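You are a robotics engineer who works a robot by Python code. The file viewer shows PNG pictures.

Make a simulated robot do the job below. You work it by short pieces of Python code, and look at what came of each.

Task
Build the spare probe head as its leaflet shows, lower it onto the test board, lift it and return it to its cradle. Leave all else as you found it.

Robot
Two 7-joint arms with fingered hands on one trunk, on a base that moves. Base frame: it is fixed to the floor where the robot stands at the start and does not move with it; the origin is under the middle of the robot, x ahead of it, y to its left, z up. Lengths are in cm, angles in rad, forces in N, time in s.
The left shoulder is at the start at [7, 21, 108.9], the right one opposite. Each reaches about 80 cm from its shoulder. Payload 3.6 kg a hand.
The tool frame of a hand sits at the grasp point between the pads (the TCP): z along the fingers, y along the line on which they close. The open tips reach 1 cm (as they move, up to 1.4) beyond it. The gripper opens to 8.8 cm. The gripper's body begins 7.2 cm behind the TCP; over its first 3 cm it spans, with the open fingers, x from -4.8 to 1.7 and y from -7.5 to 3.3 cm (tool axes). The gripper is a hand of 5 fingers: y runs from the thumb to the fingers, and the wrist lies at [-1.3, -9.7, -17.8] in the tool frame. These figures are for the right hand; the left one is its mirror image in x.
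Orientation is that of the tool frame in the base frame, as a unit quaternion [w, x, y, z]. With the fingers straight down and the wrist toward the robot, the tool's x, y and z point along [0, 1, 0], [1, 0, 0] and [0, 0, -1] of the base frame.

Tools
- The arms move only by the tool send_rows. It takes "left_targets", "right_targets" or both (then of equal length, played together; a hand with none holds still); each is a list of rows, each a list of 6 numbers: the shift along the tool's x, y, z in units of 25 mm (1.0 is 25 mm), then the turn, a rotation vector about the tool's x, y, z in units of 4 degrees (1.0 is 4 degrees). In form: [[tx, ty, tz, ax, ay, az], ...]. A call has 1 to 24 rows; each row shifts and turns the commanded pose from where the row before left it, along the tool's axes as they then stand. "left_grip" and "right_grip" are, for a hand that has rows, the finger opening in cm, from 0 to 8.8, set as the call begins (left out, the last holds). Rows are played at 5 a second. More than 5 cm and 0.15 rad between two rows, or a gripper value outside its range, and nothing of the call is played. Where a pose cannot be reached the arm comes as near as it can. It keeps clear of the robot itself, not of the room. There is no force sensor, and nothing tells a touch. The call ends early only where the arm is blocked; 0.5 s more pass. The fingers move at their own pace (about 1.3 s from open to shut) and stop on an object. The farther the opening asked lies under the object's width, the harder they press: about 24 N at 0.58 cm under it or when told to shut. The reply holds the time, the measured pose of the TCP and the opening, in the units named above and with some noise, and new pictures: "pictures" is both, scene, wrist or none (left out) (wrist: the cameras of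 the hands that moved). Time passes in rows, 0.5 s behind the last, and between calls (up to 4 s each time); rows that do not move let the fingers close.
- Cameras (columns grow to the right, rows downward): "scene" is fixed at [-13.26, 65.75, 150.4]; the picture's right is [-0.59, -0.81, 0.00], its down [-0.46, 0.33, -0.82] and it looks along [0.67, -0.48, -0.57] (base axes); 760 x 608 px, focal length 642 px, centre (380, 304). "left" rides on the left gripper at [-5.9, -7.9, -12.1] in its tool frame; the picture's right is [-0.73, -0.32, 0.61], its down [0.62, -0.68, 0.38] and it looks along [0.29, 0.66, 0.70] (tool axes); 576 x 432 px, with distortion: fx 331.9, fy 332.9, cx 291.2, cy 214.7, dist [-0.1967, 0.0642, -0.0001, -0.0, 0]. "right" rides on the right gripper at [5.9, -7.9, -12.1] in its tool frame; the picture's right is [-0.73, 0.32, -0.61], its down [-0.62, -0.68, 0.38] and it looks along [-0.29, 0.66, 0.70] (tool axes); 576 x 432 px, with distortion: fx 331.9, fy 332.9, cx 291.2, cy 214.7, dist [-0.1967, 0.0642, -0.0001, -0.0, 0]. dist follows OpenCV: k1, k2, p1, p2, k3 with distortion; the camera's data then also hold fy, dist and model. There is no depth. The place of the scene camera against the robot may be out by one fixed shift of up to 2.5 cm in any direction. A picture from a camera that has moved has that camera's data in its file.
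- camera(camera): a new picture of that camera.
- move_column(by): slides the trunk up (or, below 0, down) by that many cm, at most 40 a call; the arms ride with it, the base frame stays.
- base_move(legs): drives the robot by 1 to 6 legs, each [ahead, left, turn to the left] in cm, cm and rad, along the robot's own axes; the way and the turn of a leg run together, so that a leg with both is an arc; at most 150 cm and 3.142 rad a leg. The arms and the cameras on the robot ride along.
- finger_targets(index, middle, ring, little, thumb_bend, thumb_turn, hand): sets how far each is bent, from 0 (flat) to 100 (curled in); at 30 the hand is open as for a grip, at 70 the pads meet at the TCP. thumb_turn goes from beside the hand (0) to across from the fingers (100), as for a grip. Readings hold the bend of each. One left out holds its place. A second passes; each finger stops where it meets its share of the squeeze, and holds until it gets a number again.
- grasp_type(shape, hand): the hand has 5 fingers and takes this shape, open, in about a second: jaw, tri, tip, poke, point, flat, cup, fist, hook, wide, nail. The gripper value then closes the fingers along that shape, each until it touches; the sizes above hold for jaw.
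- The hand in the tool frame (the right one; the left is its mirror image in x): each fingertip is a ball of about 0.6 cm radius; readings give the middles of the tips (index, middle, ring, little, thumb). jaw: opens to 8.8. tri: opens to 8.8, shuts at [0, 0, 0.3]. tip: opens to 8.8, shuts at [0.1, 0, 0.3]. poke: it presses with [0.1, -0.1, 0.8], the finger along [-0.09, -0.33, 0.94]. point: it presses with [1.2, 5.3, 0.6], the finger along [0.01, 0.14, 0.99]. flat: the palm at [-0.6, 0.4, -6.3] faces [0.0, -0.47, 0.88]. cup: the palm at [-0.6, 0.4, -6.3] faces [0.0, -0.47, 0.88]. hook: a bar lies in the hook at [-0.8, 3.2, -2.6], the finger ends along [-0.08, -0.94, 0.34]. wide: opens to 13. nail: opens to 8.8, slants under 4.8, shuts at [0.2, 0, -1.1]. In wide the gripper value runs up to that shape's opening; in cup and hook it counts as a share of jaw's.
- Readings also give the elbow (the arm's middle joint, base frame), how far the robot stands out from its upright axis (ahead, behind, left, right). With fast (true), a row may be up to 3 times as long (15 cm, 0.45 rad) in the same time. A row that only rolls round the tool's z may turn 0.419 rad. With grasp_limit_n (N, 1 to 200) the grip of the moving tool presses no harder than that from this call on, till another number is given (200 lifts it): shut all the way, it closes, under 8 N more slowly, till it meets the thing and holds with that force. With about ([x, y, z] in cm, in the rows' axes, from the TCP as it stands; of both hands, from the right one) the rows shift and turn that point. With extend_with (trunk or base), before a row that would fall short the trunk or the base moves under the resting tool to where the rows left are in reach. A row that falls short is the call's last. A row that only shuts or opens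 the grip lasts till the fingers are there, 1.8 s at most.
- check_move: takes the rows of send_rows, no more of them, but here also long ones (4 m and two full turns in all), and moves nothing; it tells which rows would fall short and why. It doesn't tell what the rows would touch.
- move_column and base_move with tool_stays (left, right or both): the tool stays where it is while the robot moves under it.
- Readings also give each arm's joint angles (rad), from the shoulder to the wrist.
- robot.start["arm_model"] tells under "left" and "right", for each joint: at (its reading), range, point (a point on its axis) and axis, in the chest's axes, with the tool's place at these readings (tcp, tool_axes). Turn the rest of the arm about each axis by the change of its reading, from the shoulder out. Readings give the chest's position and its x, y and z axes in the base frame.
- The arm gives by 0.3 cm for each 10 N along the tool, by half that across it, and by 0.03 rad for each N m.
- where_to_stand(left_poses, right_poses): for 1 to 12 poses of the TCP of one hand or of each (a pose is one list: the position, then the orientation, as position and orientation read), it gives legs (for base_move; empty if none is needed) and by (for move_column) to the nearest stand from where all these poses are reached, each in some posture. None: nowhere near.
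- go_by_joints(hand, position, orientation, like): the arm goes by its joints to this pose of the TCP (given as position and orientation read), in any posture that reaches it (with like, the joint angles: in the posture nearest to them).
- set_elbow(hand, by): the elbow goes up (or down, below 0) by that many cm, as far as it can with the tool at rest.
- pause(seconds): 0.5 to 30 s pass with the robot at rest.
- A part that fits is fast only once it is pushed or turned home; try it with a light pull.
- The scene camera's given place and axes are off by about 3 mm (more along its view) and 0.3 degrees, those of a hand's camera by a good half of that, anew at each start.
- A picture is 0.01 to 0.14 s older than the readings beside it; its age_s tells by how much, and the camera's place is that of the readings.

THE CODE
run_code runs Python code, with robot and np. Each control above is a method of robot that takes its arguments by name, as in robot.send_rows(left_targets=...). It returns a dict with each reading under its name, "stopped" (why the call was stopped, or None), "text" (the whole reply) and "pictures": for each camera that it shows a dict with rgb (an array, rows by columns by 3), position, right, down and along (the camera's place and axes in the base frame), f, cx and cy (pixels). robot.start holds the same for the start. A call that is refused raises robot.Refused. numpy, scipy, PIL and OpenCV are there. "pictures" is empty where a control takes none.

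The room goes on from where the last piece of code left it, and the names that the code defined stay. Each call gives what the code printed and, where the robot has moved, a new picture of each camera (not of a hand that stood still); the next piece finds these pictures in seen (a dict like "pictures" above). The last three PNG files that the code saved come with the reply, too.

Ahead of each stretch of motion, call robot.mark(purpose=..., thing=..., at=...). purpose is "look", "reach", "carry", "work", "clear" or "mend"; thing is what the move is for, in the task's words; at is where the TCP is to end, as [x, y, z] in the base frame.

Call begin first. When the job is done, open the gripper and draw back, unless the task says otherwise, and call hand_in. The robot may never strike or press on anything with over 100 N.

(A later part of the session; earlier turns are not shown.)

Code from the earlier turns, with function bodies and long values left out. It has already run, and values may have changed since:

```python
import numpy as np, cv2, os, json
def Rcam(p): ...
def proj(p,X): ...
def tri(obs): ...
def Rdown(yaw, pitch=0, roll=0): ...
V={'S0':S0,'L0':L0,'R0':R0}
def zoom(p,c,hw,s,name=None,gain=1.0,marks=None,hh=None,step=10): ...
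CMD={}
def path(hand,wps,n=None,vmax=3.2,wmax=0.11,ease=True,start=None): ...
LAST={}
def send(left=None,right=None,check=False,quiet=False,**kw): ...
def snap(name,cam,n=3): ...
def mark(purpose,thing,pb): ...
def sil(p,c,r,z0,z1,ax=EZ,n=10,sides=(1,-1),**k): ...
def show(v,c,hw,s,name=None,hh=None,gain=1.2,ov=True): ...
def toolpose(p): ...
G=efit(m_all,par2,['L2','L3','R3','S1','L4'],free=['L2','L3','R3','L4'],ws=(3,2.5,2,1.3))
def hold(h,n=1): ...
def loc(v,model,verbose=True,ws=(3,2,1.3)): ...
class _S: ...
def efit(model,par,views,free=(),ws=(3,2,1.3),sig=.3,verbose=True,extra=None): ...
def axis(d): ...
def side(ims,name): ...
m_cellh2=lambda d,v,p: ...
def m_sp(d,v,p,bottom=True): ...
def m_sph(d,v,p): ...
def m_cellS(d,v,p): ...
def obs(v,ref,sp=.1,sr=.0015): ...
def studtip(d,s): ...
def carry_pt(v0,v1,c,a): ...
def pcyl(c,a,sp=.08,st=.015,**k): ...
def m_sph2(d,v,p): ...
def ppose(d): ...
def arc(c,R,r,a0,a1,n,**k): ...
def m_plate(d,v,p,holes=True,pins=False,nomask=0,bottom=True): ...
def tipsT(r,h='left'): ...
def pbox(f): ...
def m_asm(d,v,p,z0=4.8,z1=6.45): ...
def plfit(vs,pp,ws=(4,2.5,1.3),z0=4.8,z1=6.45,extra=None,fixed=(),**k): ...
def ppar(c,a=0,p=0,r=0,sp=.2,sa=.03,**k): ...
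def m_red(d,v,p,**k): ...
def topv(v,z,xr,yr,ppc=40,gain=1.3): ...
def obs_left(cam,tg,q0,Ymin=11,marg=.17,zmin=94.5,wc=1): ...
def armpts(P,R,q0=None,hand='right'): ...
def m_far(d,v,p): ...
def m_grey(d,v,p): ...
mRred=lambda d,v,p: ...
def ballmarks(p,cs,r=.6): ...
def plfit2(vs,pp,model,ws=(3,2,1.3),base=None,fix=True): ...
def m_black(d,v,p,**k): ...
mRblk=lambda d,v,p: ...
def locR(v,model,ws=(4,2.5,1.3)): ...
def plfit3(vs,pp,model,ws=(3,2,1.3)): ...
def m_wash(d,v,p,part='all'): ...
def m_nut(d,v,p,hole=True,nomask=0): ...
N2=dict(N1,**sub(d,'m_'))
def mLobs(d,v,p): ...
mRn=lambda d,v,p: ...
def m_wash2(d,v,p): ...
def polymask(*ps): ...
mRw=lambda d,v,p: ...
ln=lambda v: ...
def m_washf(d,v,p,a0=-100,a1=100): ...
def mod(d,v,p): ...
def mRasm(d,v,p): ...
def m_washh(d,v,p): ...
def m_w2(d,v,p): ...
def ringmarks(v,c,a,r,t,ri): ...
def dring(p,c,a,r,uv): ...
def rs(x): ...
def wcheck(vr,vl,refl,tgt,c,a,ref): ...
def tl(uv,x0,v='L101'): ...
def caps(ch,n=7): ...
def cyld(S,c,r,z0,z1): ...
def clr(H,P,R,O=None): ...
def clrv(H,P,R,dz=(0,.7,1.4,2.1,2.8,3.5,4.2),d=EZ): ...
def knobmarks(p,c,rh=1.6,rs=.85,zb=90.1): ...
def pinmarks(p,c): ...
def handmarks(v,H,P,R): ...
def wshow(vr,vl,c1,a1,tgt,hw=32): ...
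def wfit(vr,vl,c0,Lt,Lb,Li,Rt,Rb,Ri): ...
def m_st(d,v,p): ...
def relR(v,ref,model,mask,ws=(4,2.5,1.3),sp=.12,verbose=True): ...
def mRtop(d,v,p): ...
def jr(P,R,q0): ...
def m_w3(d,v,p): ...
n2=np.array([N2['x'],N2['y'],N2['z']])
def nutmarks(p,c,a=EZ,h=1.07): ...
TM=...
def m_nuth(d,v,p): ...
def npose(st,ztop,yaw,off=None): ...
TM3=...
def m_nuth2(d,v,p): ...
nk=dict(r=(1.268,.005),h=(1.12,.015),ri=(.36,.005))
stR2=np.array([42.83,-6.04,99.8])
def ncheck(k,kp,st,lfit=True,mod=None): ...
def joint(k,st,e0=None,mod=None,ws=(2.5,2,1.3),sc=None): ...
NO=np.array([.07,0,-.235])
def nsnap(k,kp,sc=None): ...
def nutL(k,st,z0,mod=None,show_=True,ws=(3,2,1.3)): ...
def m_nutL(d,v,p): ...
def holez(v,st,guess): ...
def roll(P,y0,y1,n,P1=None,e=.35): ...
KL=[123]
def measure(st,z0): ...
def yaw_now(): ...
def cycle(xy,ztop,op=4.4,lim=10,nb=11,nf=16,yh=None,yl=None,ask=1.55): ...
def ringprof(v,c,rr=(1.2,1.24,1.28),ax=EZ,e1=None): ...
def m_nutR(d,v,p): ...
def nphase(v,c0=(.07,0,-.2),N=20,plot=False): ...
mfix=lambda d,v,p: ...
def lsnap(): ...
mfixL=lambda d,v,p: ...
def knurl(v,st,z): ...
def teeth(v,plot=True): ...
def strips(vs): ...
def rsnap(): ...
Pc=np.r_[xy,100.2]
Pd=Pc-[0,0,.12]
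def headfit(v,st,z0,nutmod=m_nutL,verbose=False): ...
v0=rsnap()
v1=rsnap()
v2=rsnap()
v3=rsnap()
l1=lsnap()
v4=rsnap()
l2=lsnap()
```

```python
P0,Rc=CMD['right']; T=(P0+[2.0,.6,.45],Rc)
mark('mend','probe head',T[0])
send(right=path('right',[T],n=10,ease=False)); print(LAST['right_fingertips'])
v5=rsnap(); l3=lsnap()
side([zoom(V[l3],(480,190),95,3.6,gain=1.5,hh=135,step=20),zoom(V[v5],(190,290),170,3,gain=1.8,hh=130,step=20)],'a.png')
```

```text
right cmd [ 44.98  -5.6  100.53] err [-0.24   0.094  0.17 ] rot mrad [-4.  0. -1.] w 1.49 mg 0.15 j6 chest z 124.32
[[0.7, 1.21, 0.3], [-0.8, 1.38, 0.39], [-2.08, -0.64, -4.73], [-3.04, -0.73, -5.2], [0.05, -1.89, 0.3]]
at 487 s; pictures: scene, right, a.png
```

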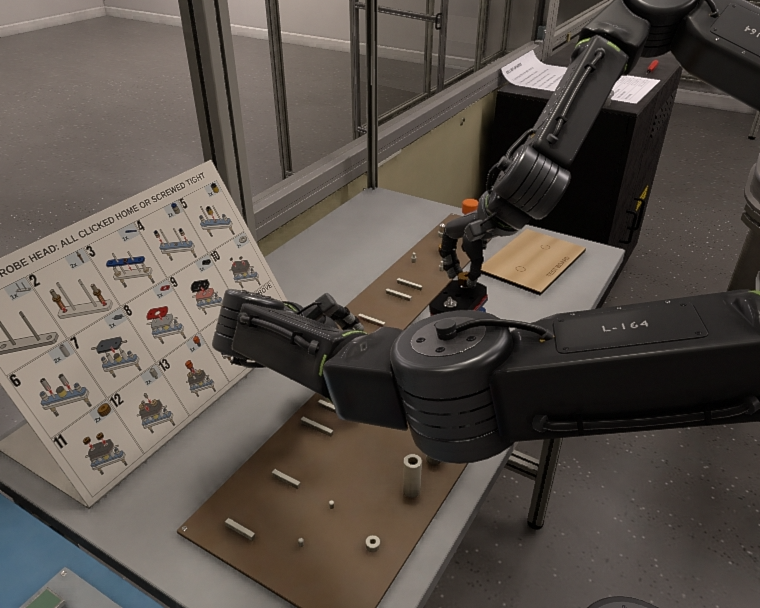

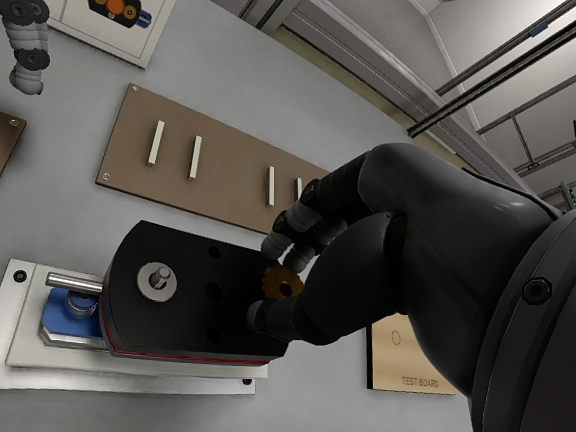

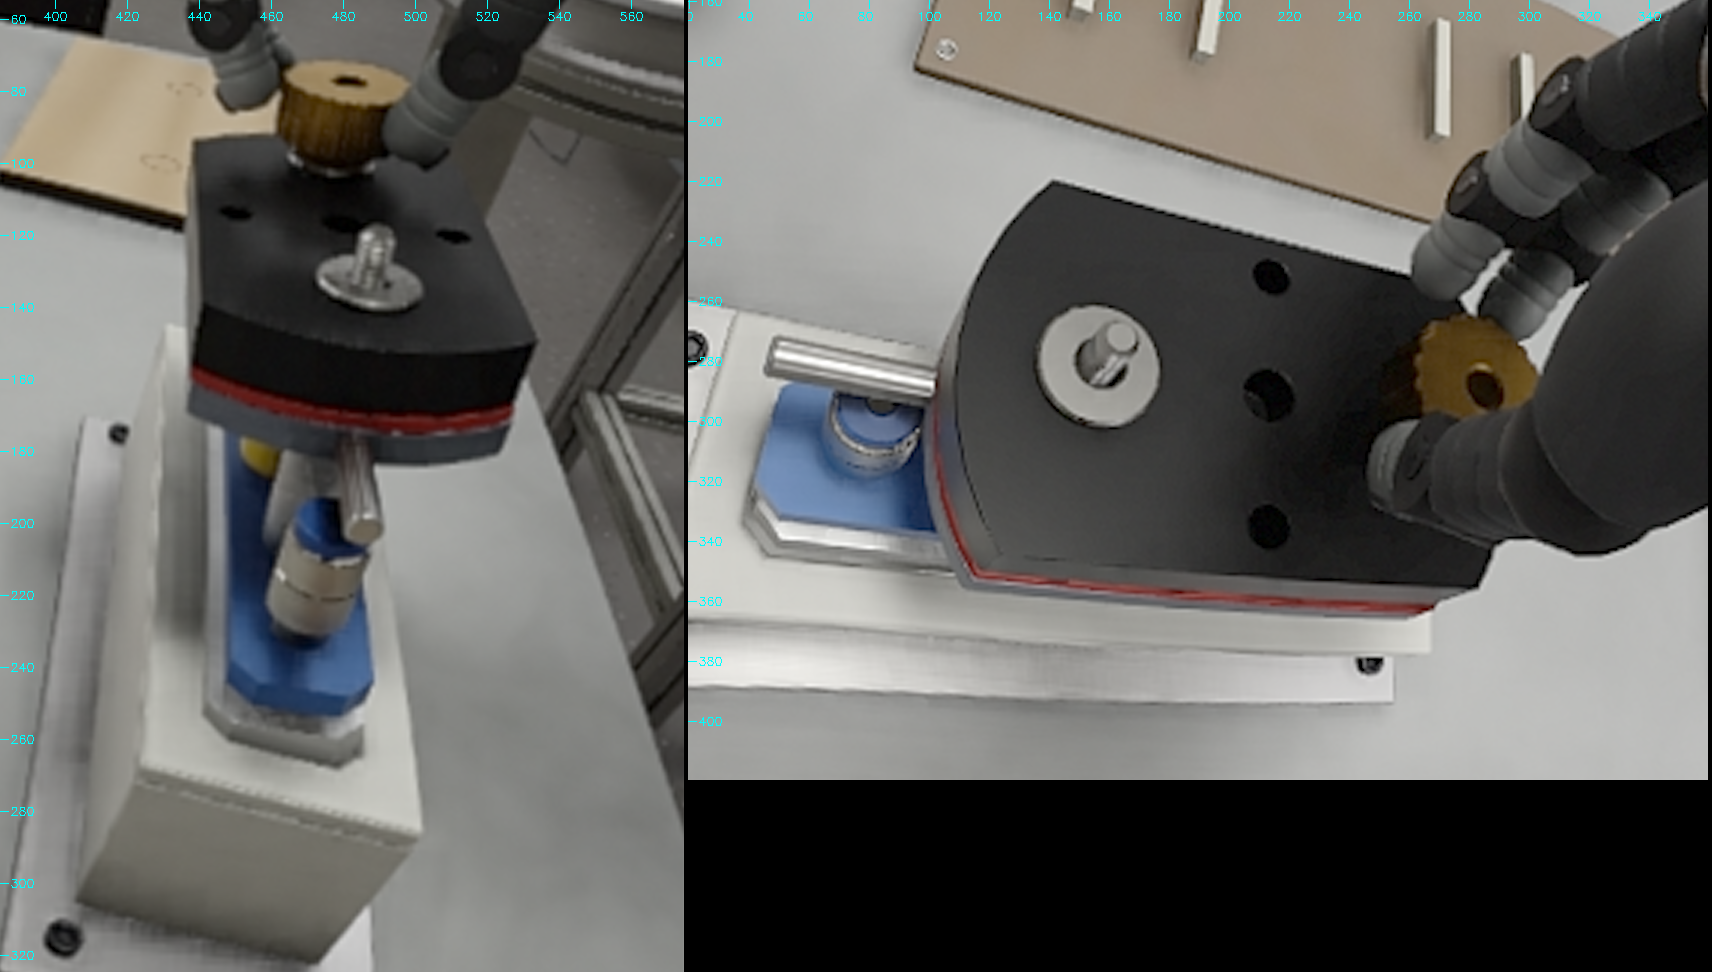

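```python
V[v5]['mask']=TM3; efit(mfix,{k:(x,0) for k,x in G.items()},[v5],free=[v5],ws=(6,4,2.5,1.3)); P,R=toolpose(V[v5])
c,e=tri([(V[v5],(285,287.5)),(V[l3],(481.5,77))]); print(c,e,R.T@(c-P),P-CMD['right'][0])
d=np.array([42.82,-6.04,100.48])-c; print(d)
```

```text
Rq147 n56 med0.17
   Rq147 dpose [-0.15  -0.238 -0.005] [1.3 1.8 3.8]
[ 44.046  -6.096 100.651] [array([-0.3,  0.4]), array([-0.2, -0.2])] [-0.571 -0.347 -0.009] [-0.38  -0.123  0.11 ]
[-1.226  0.056 -0.171]
at 487 s; pictures: none, as the robot has not moved
```

```python
P0,Rc=CMD['right']; T=(P0+[-1.5,-.1,-.17],Rc)
send(right=path('right',[T],n=7,ease=False)); print(LAST['right_fingertips'])
v6=rsnap(); l4=lsnap()
side([zoom(V[l4],(480,190),95,3.6,gain=1.5,hh=135,step=20),zoom(V[v6],(190,290),170,3,gain=1.8,hh=130,step=20)],'a.png')
```

```text
right cmd [ 43.48  -5.7  100.36] err [0.126 0.384 0.32 ] rot mrad [-2. -1. -1.] w 1.36 mg 0.12 j6 chest z 124.31
[[0.7, 1.21, 0.3], [-0.82, 1.35, 0.27], [-2.08, -0.64, -4.73], [-3.04, -0.73, -5.2], [0.07, -1.25, 0.22]]
at 489 s; pictures: scene, right, a.png
```

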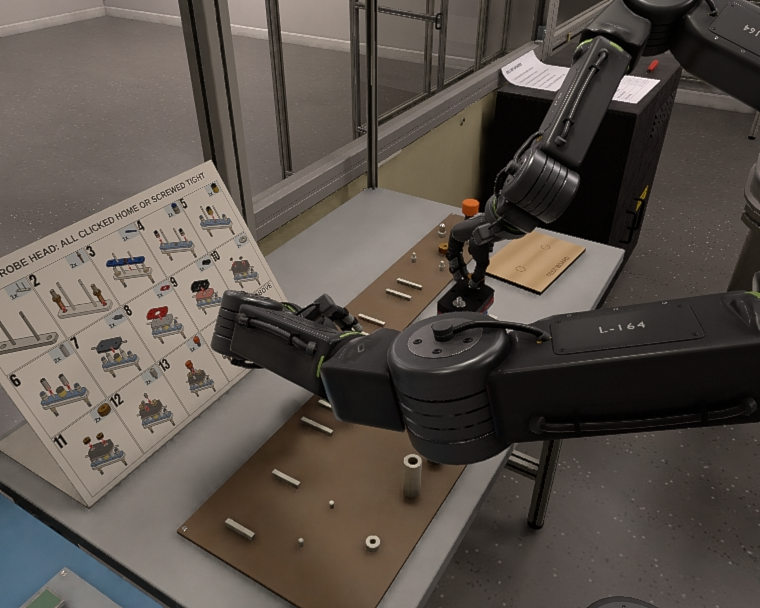

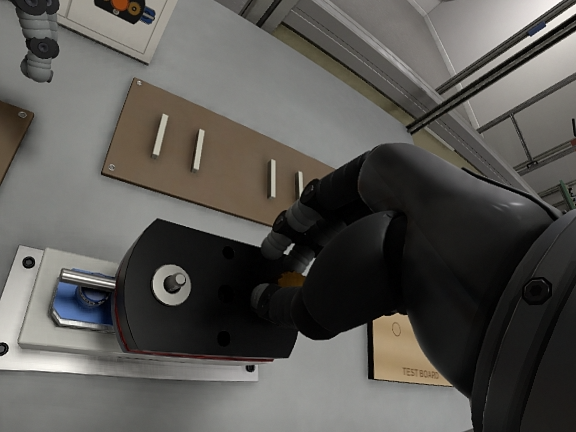

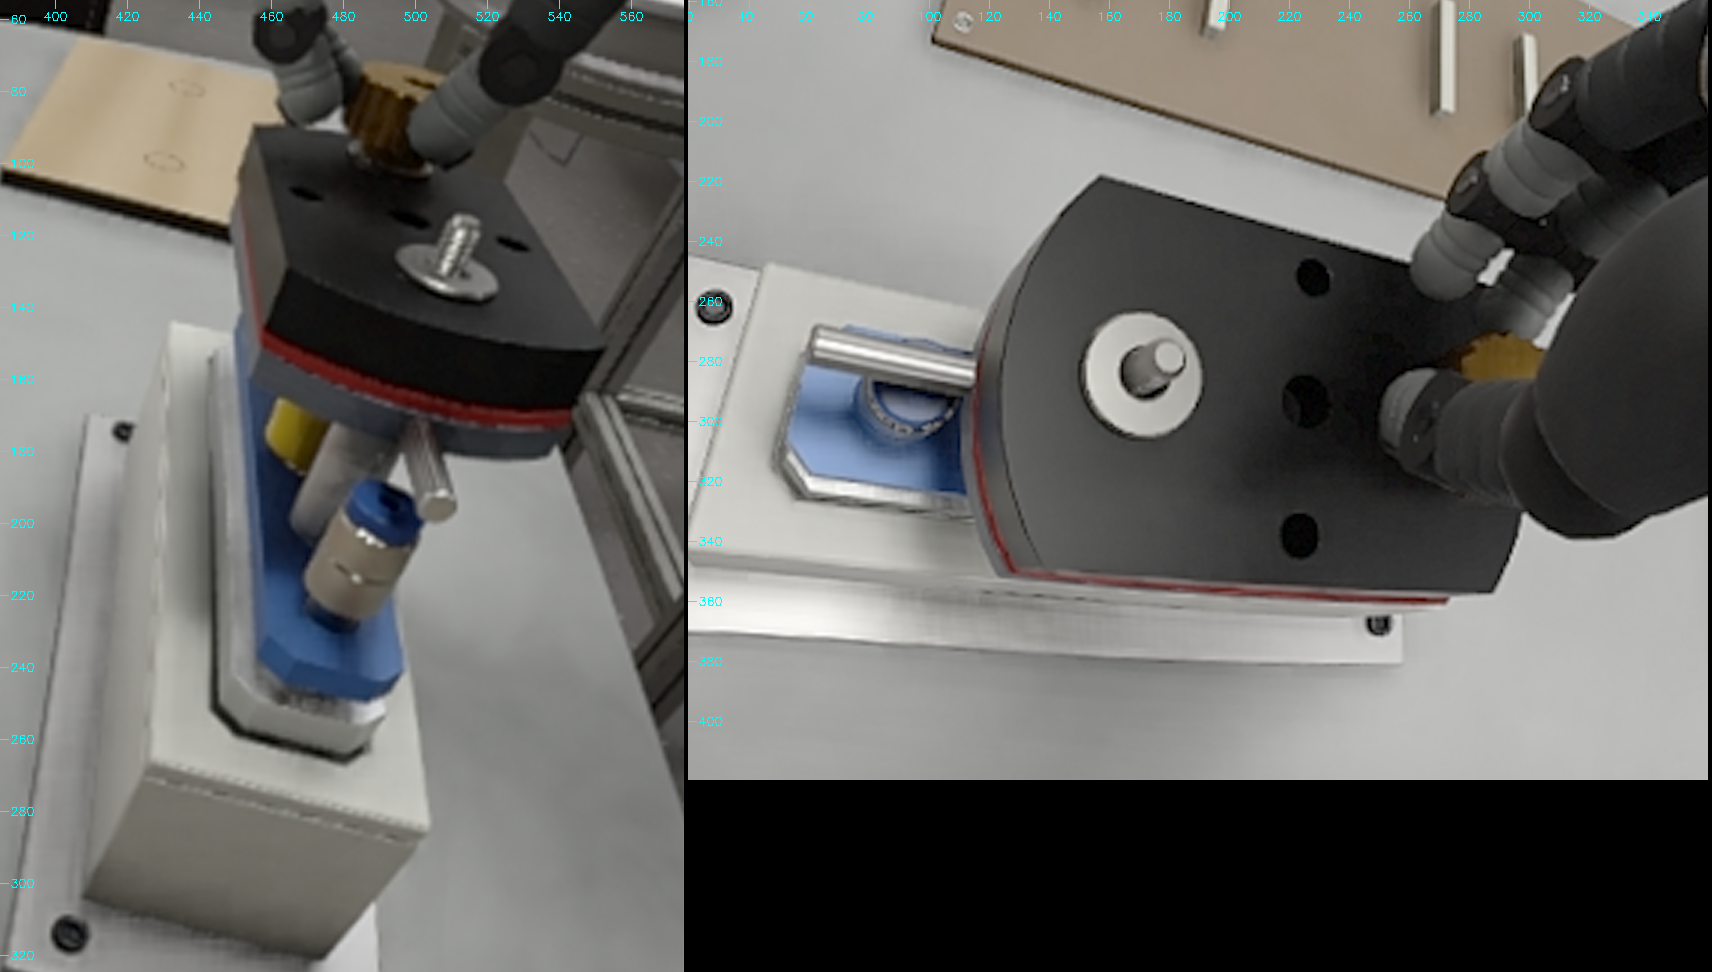

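```python
P0,Rc=CMD['right']
send(right=[(P0+[-.1,-.1,0],Rc),(P0+[-.2,-.2,0],Rc)],right_grip=2.2,grasp_limit_n=6); print(LAST['right_fingertips'])
send(right=[(P0+[-.35,-.35,0],Rc),(np.array([42.98,-6.1,100.36]),Rc)],right_grip=4.4); print(LAST['right_fingertips'])
v7=rsnap(); l5=lsnap()
side([zoom(V[l5],(480,190),95,3.6,gain=1.5,hh=135,step=20),zoom(V[v7],(190,290),170,3,gain=1.8,hh=130,step=20)],'a.png')
```

```text
right cmd [ 43.28  -5.9  100.36] err [0.227 0.398 0.37 ] rot mrad [-4. -1. -1.] w 2.27 mg 0.12 j6 chest z 124.31
[[0.67, 1.76, 0.34], [-0.69, 1.62, 0.36], [-2.08, -0.64, -4.73], [-3.04, -0.73, -5.2], [-0.2, -1.62, 0.18]]
right cmd [ 42.98  -6.1  100.36] err [-0.105  0.33   0.23 ] rot mrad [-4. -1. -1.] w 4.42 mg 0.12 j6 chest z 124.29
[[0.72, 2.72, 0.36], [-0.71, 2.78, 0.31], [-2.08, -0.64, -4.73], [-3.04, -0.73, -5.2], [-0.11, -2.9, 0.18]]
at 491 s; pictures: scene, right, a.png
```

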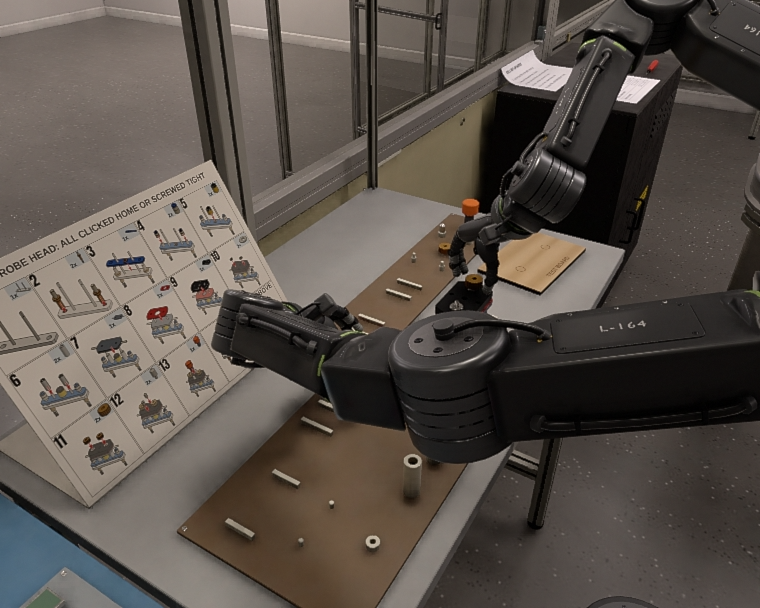

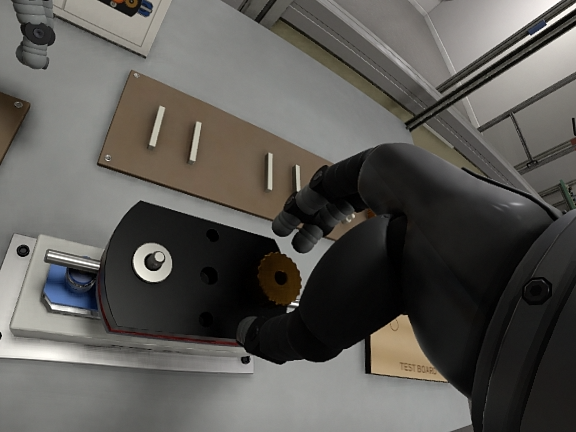

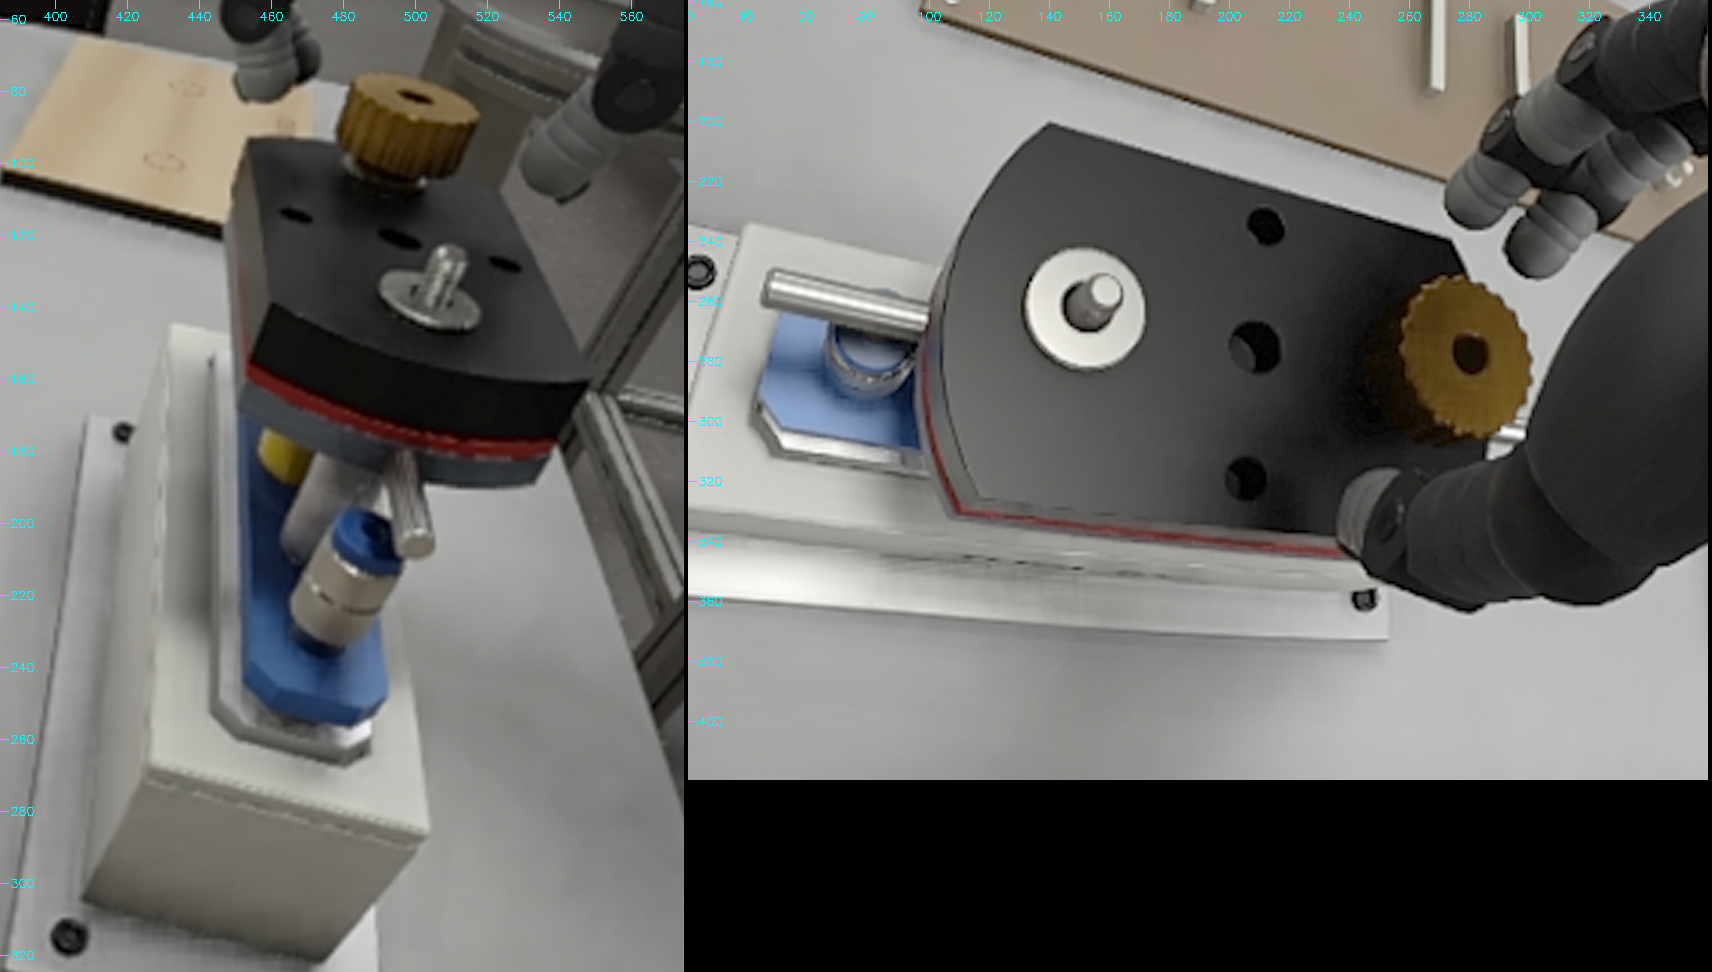

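```python
obs(l5,'L138'); d=headfit(l5,stR2,100.47,verbose=True); print('diff',d['nz']-d['b_z'])
V[v7]['mask']=TM; efit(mfix,{k:(x,0) for k,x in G.items()},[v7],free=[v7],ws=(6,4,2.5,1.3))
side([show(l5,stR2+[0,0,-.3],26,17,gain=2.4,ov=False),show(l5,stR2+[0,0,-.3],26,17,gain=2.4)],'a.png')
side([zoom(V[l],(490,150),60,7.5,gain=1.8,hh=45,step=20) for l in ['L116',l5]],'b.png')
```

```text
L143 n251 med0.16
  b_x=42.810(16) b_y=-3.198(22) b_z=98.714(20) b_a=0.010(2) b_p=-0.003(2) b_r=0.010(1) nx=42.768(26) nz=100.518(17)
   L143 dpose [ 0.117  0.066 -0.043] [-1.2  3.5  0.1]
diff 1.8037481634969055
Rq149 n59 med0.17
   Rq149 dpose [-0.096 -0.192 -0.004] [1.5 1.5 2.3]
at 491 s; pictures: a.png, b.png
```

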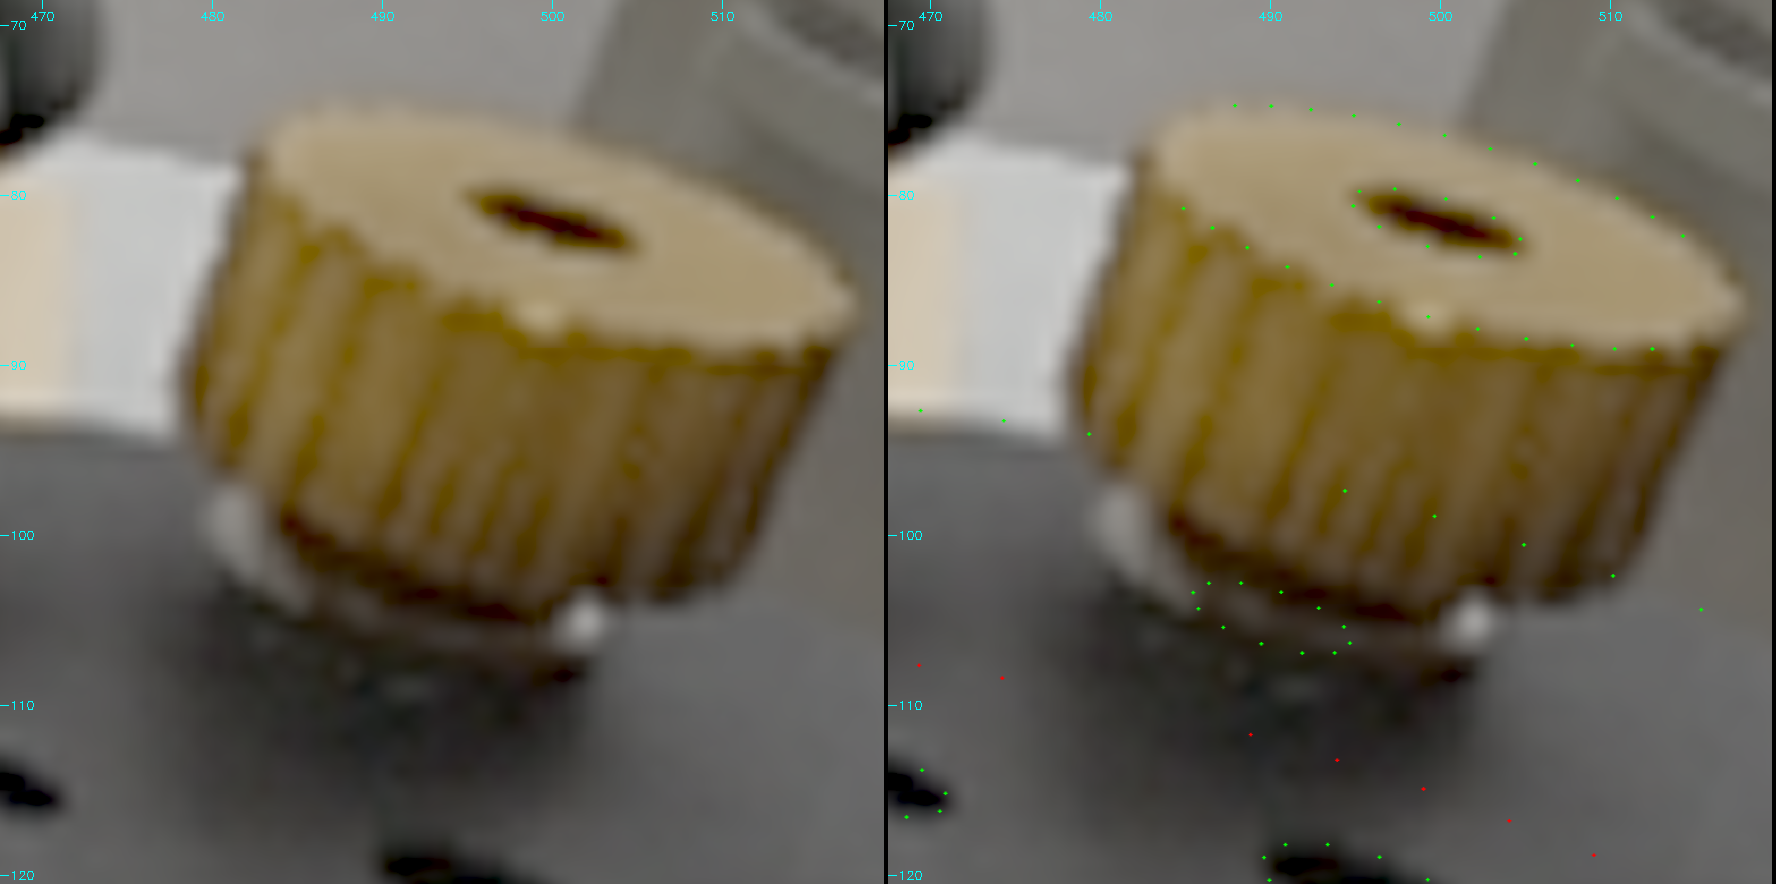

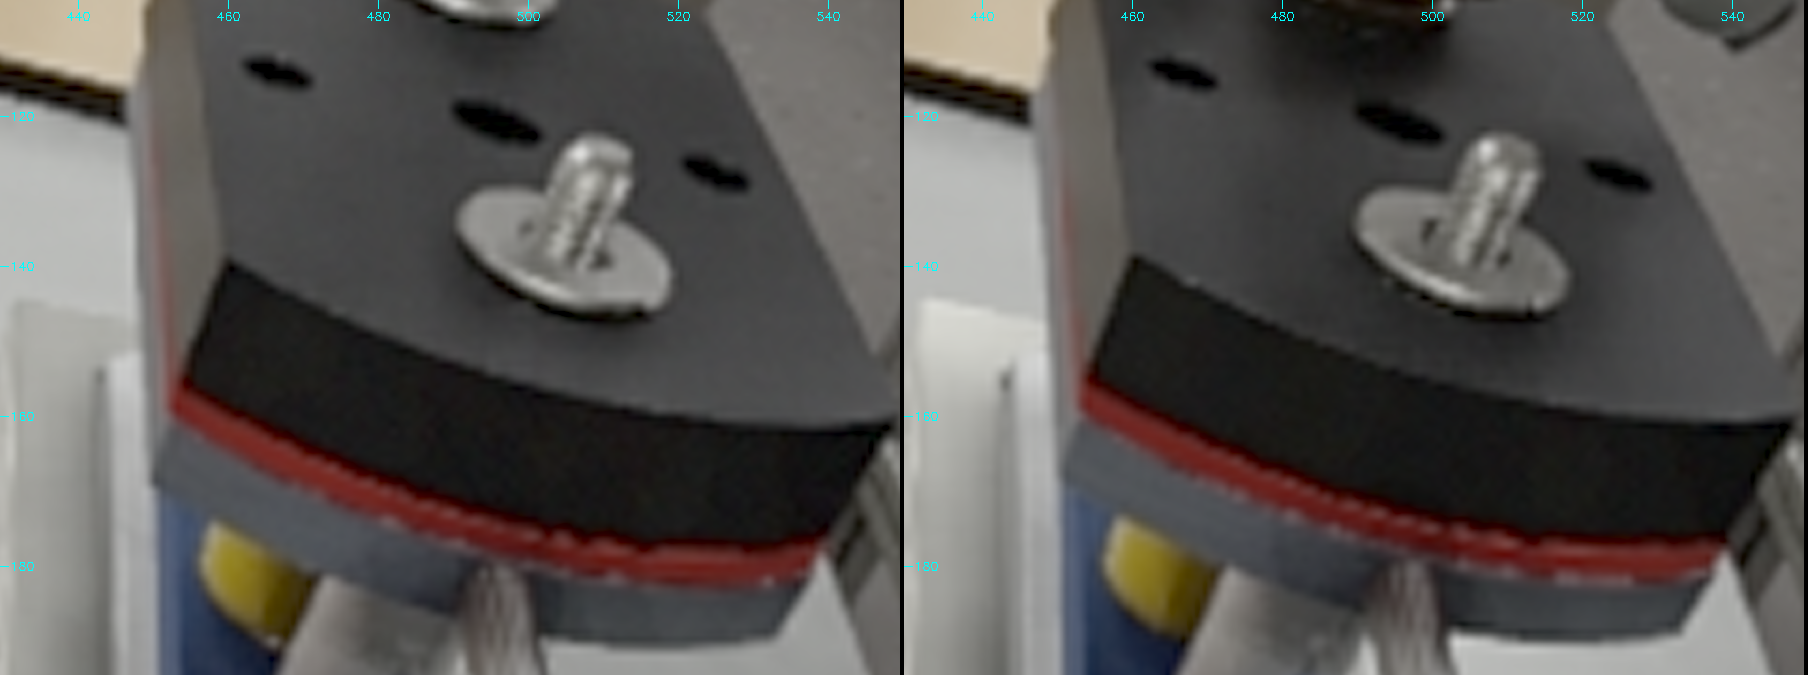

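```python
P0,Rc=CMD['right']
Rt=Rdown(48); Pg=np.r_[n2[:2],88.0]-Rt@[0,.04,0]; hov=Pg+[.12,-.13,1.7]
mark('reach','thumb nut',Pg)
pp=path('right',[(P0+[.1,-.2,2.6],Rdown(-20)),(np.array([52,-20,101.]),Rdown(22)),(hov+[-.4,.6,3.5],Rt),(hov,Rt)],n=20)
send(right=pp,right_grip=3.9,grasp_limit_n=11)
snap('R150','right'); snap('L150','left'); obs('L150',l5); loc('L150',mLobs,verbose=False); KL.append(150)
V['R150']['mask']=TM
efit(lambda d,v,p:m_far(d,v,p)+m_nut(N2,v,p),{k:(x,0) for k,x in G.items()},['R150'],free=['R150'],ws=(5,3,1.3)); P,R=toolpose(V['R150']); print(P-CMD['right'][0])
Nf=efit(m_nut,dict(x=(n2[0],.1),y=(n2[1],.1),z=(n2[2],.02),tx=(0,0),ty=(0,0),**nk),['R150','L150'],ws=(3,2,1.3))
nc=np.array([Nf['x'],Nf['y'],Nf['z']]); print(R.T@(nc-P))
side([show('R150',nc,45,9),show('L150',nc,20,20)],'a.png')
```

```text
right cmd [ 59.952 -32.376  89.7  ] err [0.133 0.033 0.19 ] rot mrad [ 2. -4.  1.] w 3.86 mg 0.57 j6 chest z 124.85
R150 n60 med0.28
   R150 dpose [-0.061 -0.055  0.07 ] [-0.   1.2 -0.9]
[ 0.003 -0.047  0.251]
R150 n41 med0.40 | L150 n51 med0.33
  x=59.829(8) y=-32.229(6) z=88.275(10) r=1.268(3) h=1.126(13) ri=0.361(4)
[0.225 0.055 1.676]
at 497 s; pictures: scene, right, a.png
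```

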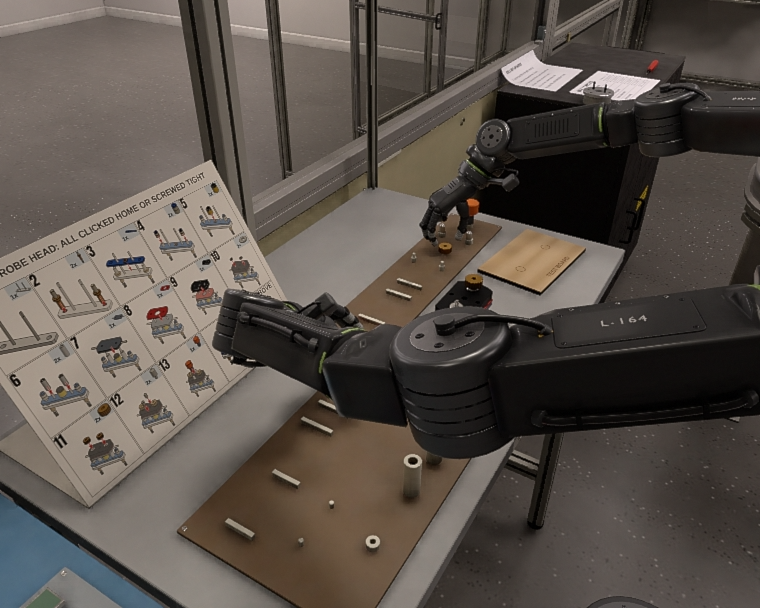

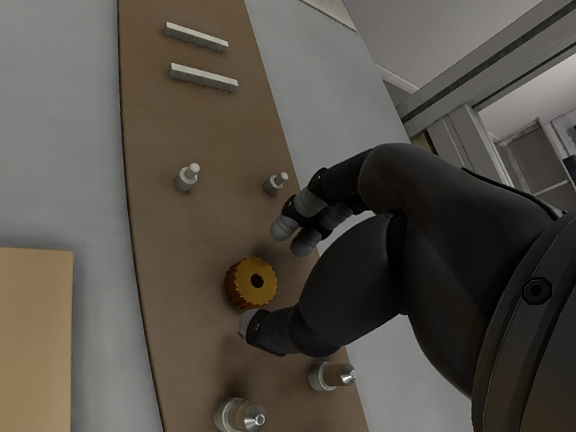

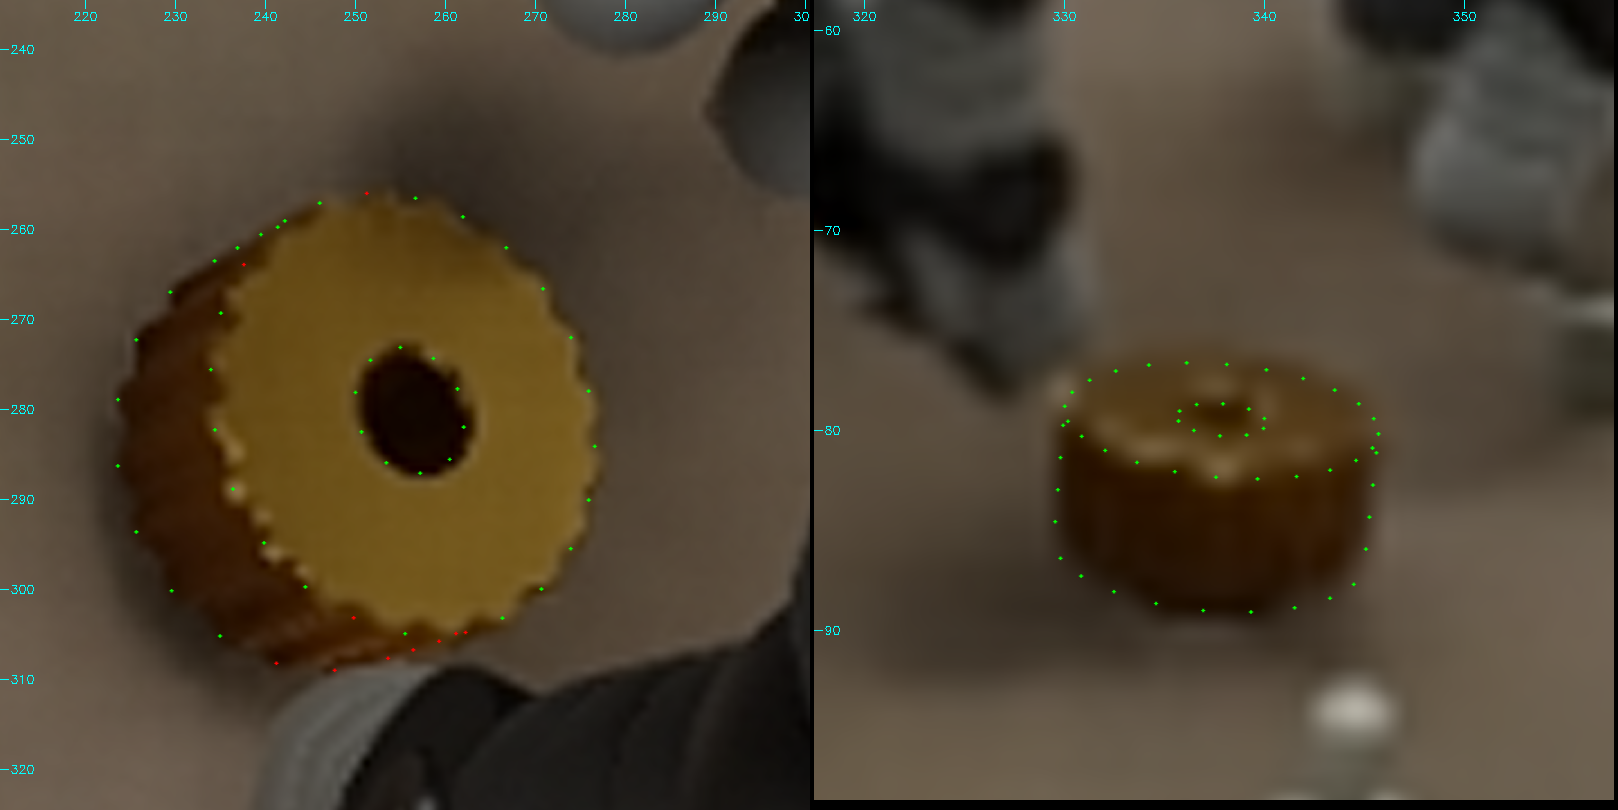

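```python
Pg=CMD['right'][0]+R@[.18,.04,0]+[0,0,-1.9]
send(right=path('right',[(Pg+[0,0,1],Rt),(Pg,Rt)],n=4),quiet=True)
send(right=hold('right',2),right_grip=1.55,grasp_limit_n=11); print(LAST['right_fingertips'])
assert 1.8<LAST['right_gripper_width']<2.4
stL2=np.array([42.76,-0.44,99.8]); P0=CMD['right'][0]
T=npose(stL2,101.75,114); T=(T[0]+[.05,-.18,-.15],T[1])
pp=path('right',[(P0+[0,0,3],Rt),(np.array([53,-19,100.]),Rdown(72)),(np.array([45.2,-3.8,103.8]),Rdown(106)),(T[0]+[0,0,1.1],T[1]),T],n=22)
print(np.array([p[0] for p in pp]).round(1)[-11:])
mark('carry','thumb nut',T[0]-[0,0,1])
send(right=pp); print(LAST['right_fingertips'])
snap('R151','right'); snap('L151','left'); obs('L151','L150'); loc('L151',mLobs,verbose=False); KL.append(151)
V['R151']['mask']=TM3
efit(mRasm,{k:(x,0) for k,x in G.items()},['R151'],free=['R151'],ws=(6,4,2.5,1.3)); P,R=toolpose(V['R151']); print(P-CMD['right'][0])
nc=P+R@NO; print(nc-stL2)
side([show('R151',(200,230),200,2.4,gain=1.4),zoom(V['L151'],proj(V['L151'],stL2+[0,0,.5])[0],48,10,gain=1.6,marks=nutmarks(V['L151'],nc))],'a.png')
```

```text
right cmd [ 59.845 -32.226  87.8  ] err [0.087 0.141 0.1  ] rot mrad [ 2. -4.  1.] w 1.97 mg 0.58 j6 chest z 124.85
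[[0.81, 1.44, 0.27], [-0.78, 1.53, 0.27], [-2.07, -0.63, -5.18], [-2.98, -0.66, -5.7], [-0.04, -1.6, 0.17]]
[[ 51.5 -15.9 101.1]
 [ 50.4 -13.8 101.9]
 [ 49.4 -11.6 102.5]
 [ 48.3  -9.5 103.1]
 [ 47.3  -7.5 103.5]
 [ 46.3  -5.7 103.7]
 [ 45.4  -4.1 103.8]
 [ 44.3  -2.4 103.6]
 [ 43.2  -1.1 103.1]
 [ 42.9  -0.6 102.4]
 [ 42.9  -0.6 101.4]]
right cmd [ 42.874  -0.592 101.365] err [0.071 0.089 0.315] rot mrad [-0.  2. -1.] w 1.96 mg 0.32 j6 chest z 125.15
[[0.81, 1.44, 0.27], [-0.78, 1.53, 0.27], [-2.13, -0.29, -5.48], [-3.13, -0.44, -5.87], [-0.04, -1.6, 0.17]]
R151 n83 med0.17
   R151 dpose [0.032 0.055 0.129] [0.2 2.  0. ]
[0.018 0.12  0.217]
[ 0.069 -0.06   2.017]
at 505 s; pictures: scene, right, a.png
```

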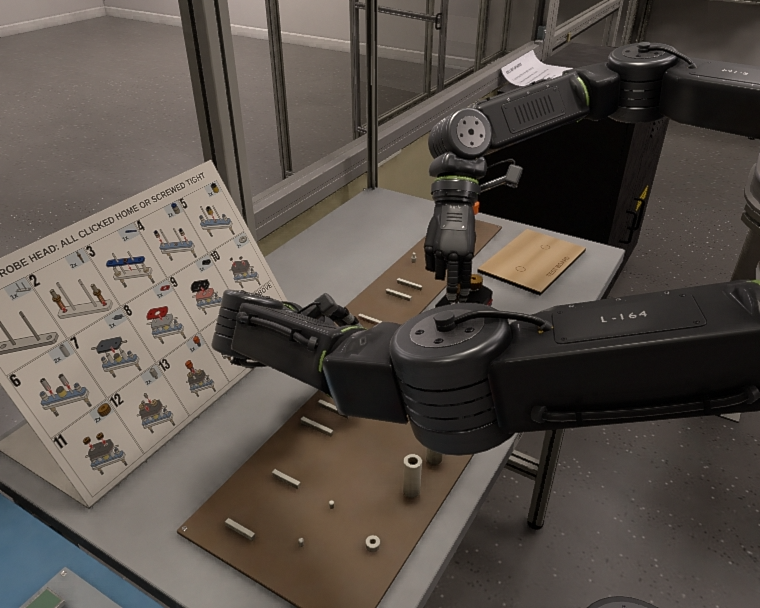

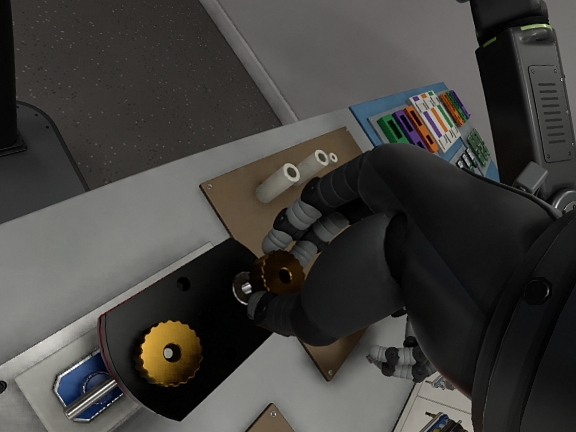

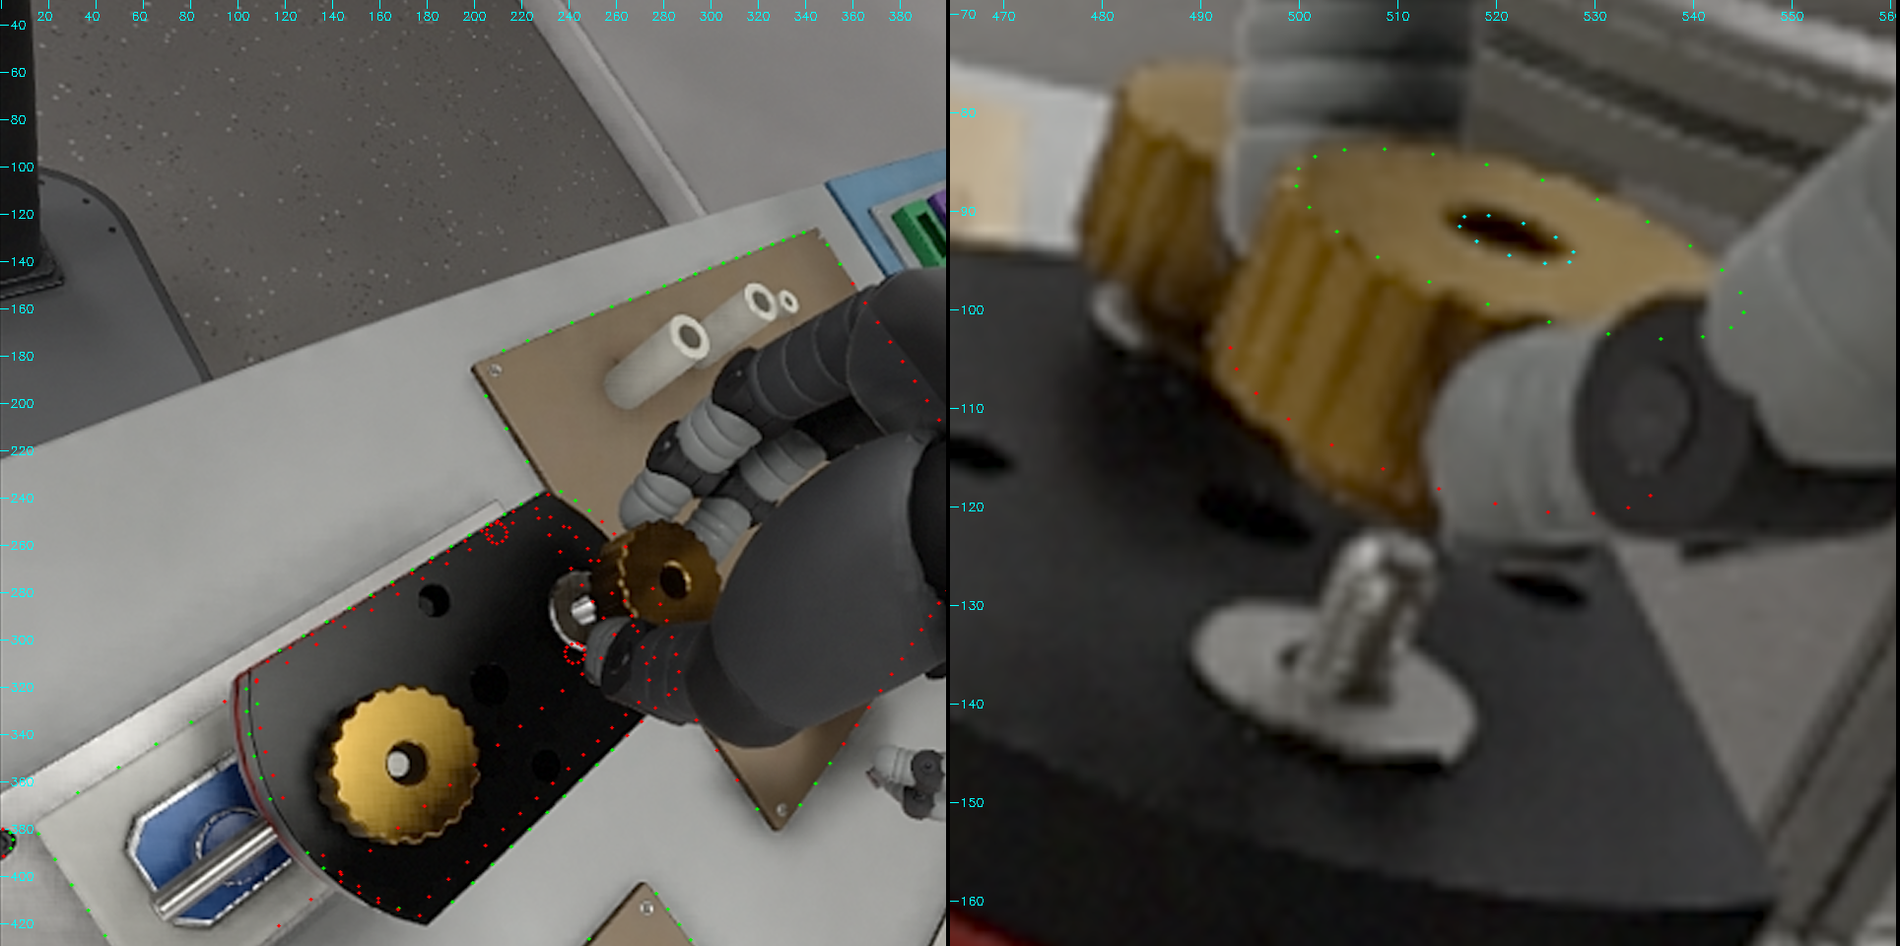

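```python
def joint2(k,st,c0=None,ws=(3,2,1.3),stud=True,zs=(-.75,-.15)):
    vr,vl='R%d'%k,'L%d'%k; P,R=toolpose(V[vr]); V[vr]['prior']=(V[vr]['position'].copy(),Rcam(V[vr])); V[vr]['sp']=.1; V[vr]['sr']=.002
    c=P+R@NO if c0 is None else c0
    def mm(d,v,p):
        s_=np.array([d['sx_'],d['sy_'],99.8]); o=m_nuth2(d,v,p)
        if v==vr: o+=mRasm(G,v,p)+([sil(p,s_,.29,-.85,-.55,n=4,nomask=1)] if stud else [])
        elif stud: o+=[sil(p,s_,.29,*zs,n=6,nomask=1)]
        return o
    Nf=efit(mm,dict(x=(c[0],.15),y=(c[1],.15),z=(c[2],.15),tx=(0,.03),ty=(0,.03),sx_=(st[0],.05*stud),sy_=(st[1],.05*stud),**nk),[vr,vl],free=[vr],ws=ws)
    P,R=toolpose(V[vr]); nc=np.array([Nf['x'],Nf['y'],Nf['z']]); na=axis(Nf); s_=np.array([Nf['sx_'],Nf['sy_'],99.8])
    print('tool-cmd',P-V[vr]['cmd'][0],'in hand',R.T@(nc-P),'bottom-stud',nc-1.55*na-s_)
    side([show(vr,(265,280),45,10,gain=1.8),show(vl,st+[0,0,.6],38,12,gain=1.6)],'a.png'); return nc,na,s_
c0,e=tri([(V['R151'],(284.5,275.5)),(V['L151'],(520.7,92))]); print(c0,e)
nc,na,stL2=joint2(151,stL2,c0)
```

```text
[ 42.998  -0.387 101.88 ] [array([-0.3, -0.9]), array([-0.8, -0.2])]
R151 n139 med0.23 | L151 n37 med0.25
  x=42.985(5) y=-0.372(12) z=101.858(7) tx=-0.012(7) ty=0.040(6) sx_=42.743(12) sy_=-0.447(39) r=1.261(3) h=1.116(9) ri=0.359(4)
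   R151 dpose [-0.004  0.021  0.021] [-0.9 -0.1  0.2]
tool-cmd [0.013 0.131 0.23 ] in hand [-0.124  0.042 -0.264] bottom-stud [0.26  0.014 0.509]
at 505 s; pictures: a.png
```

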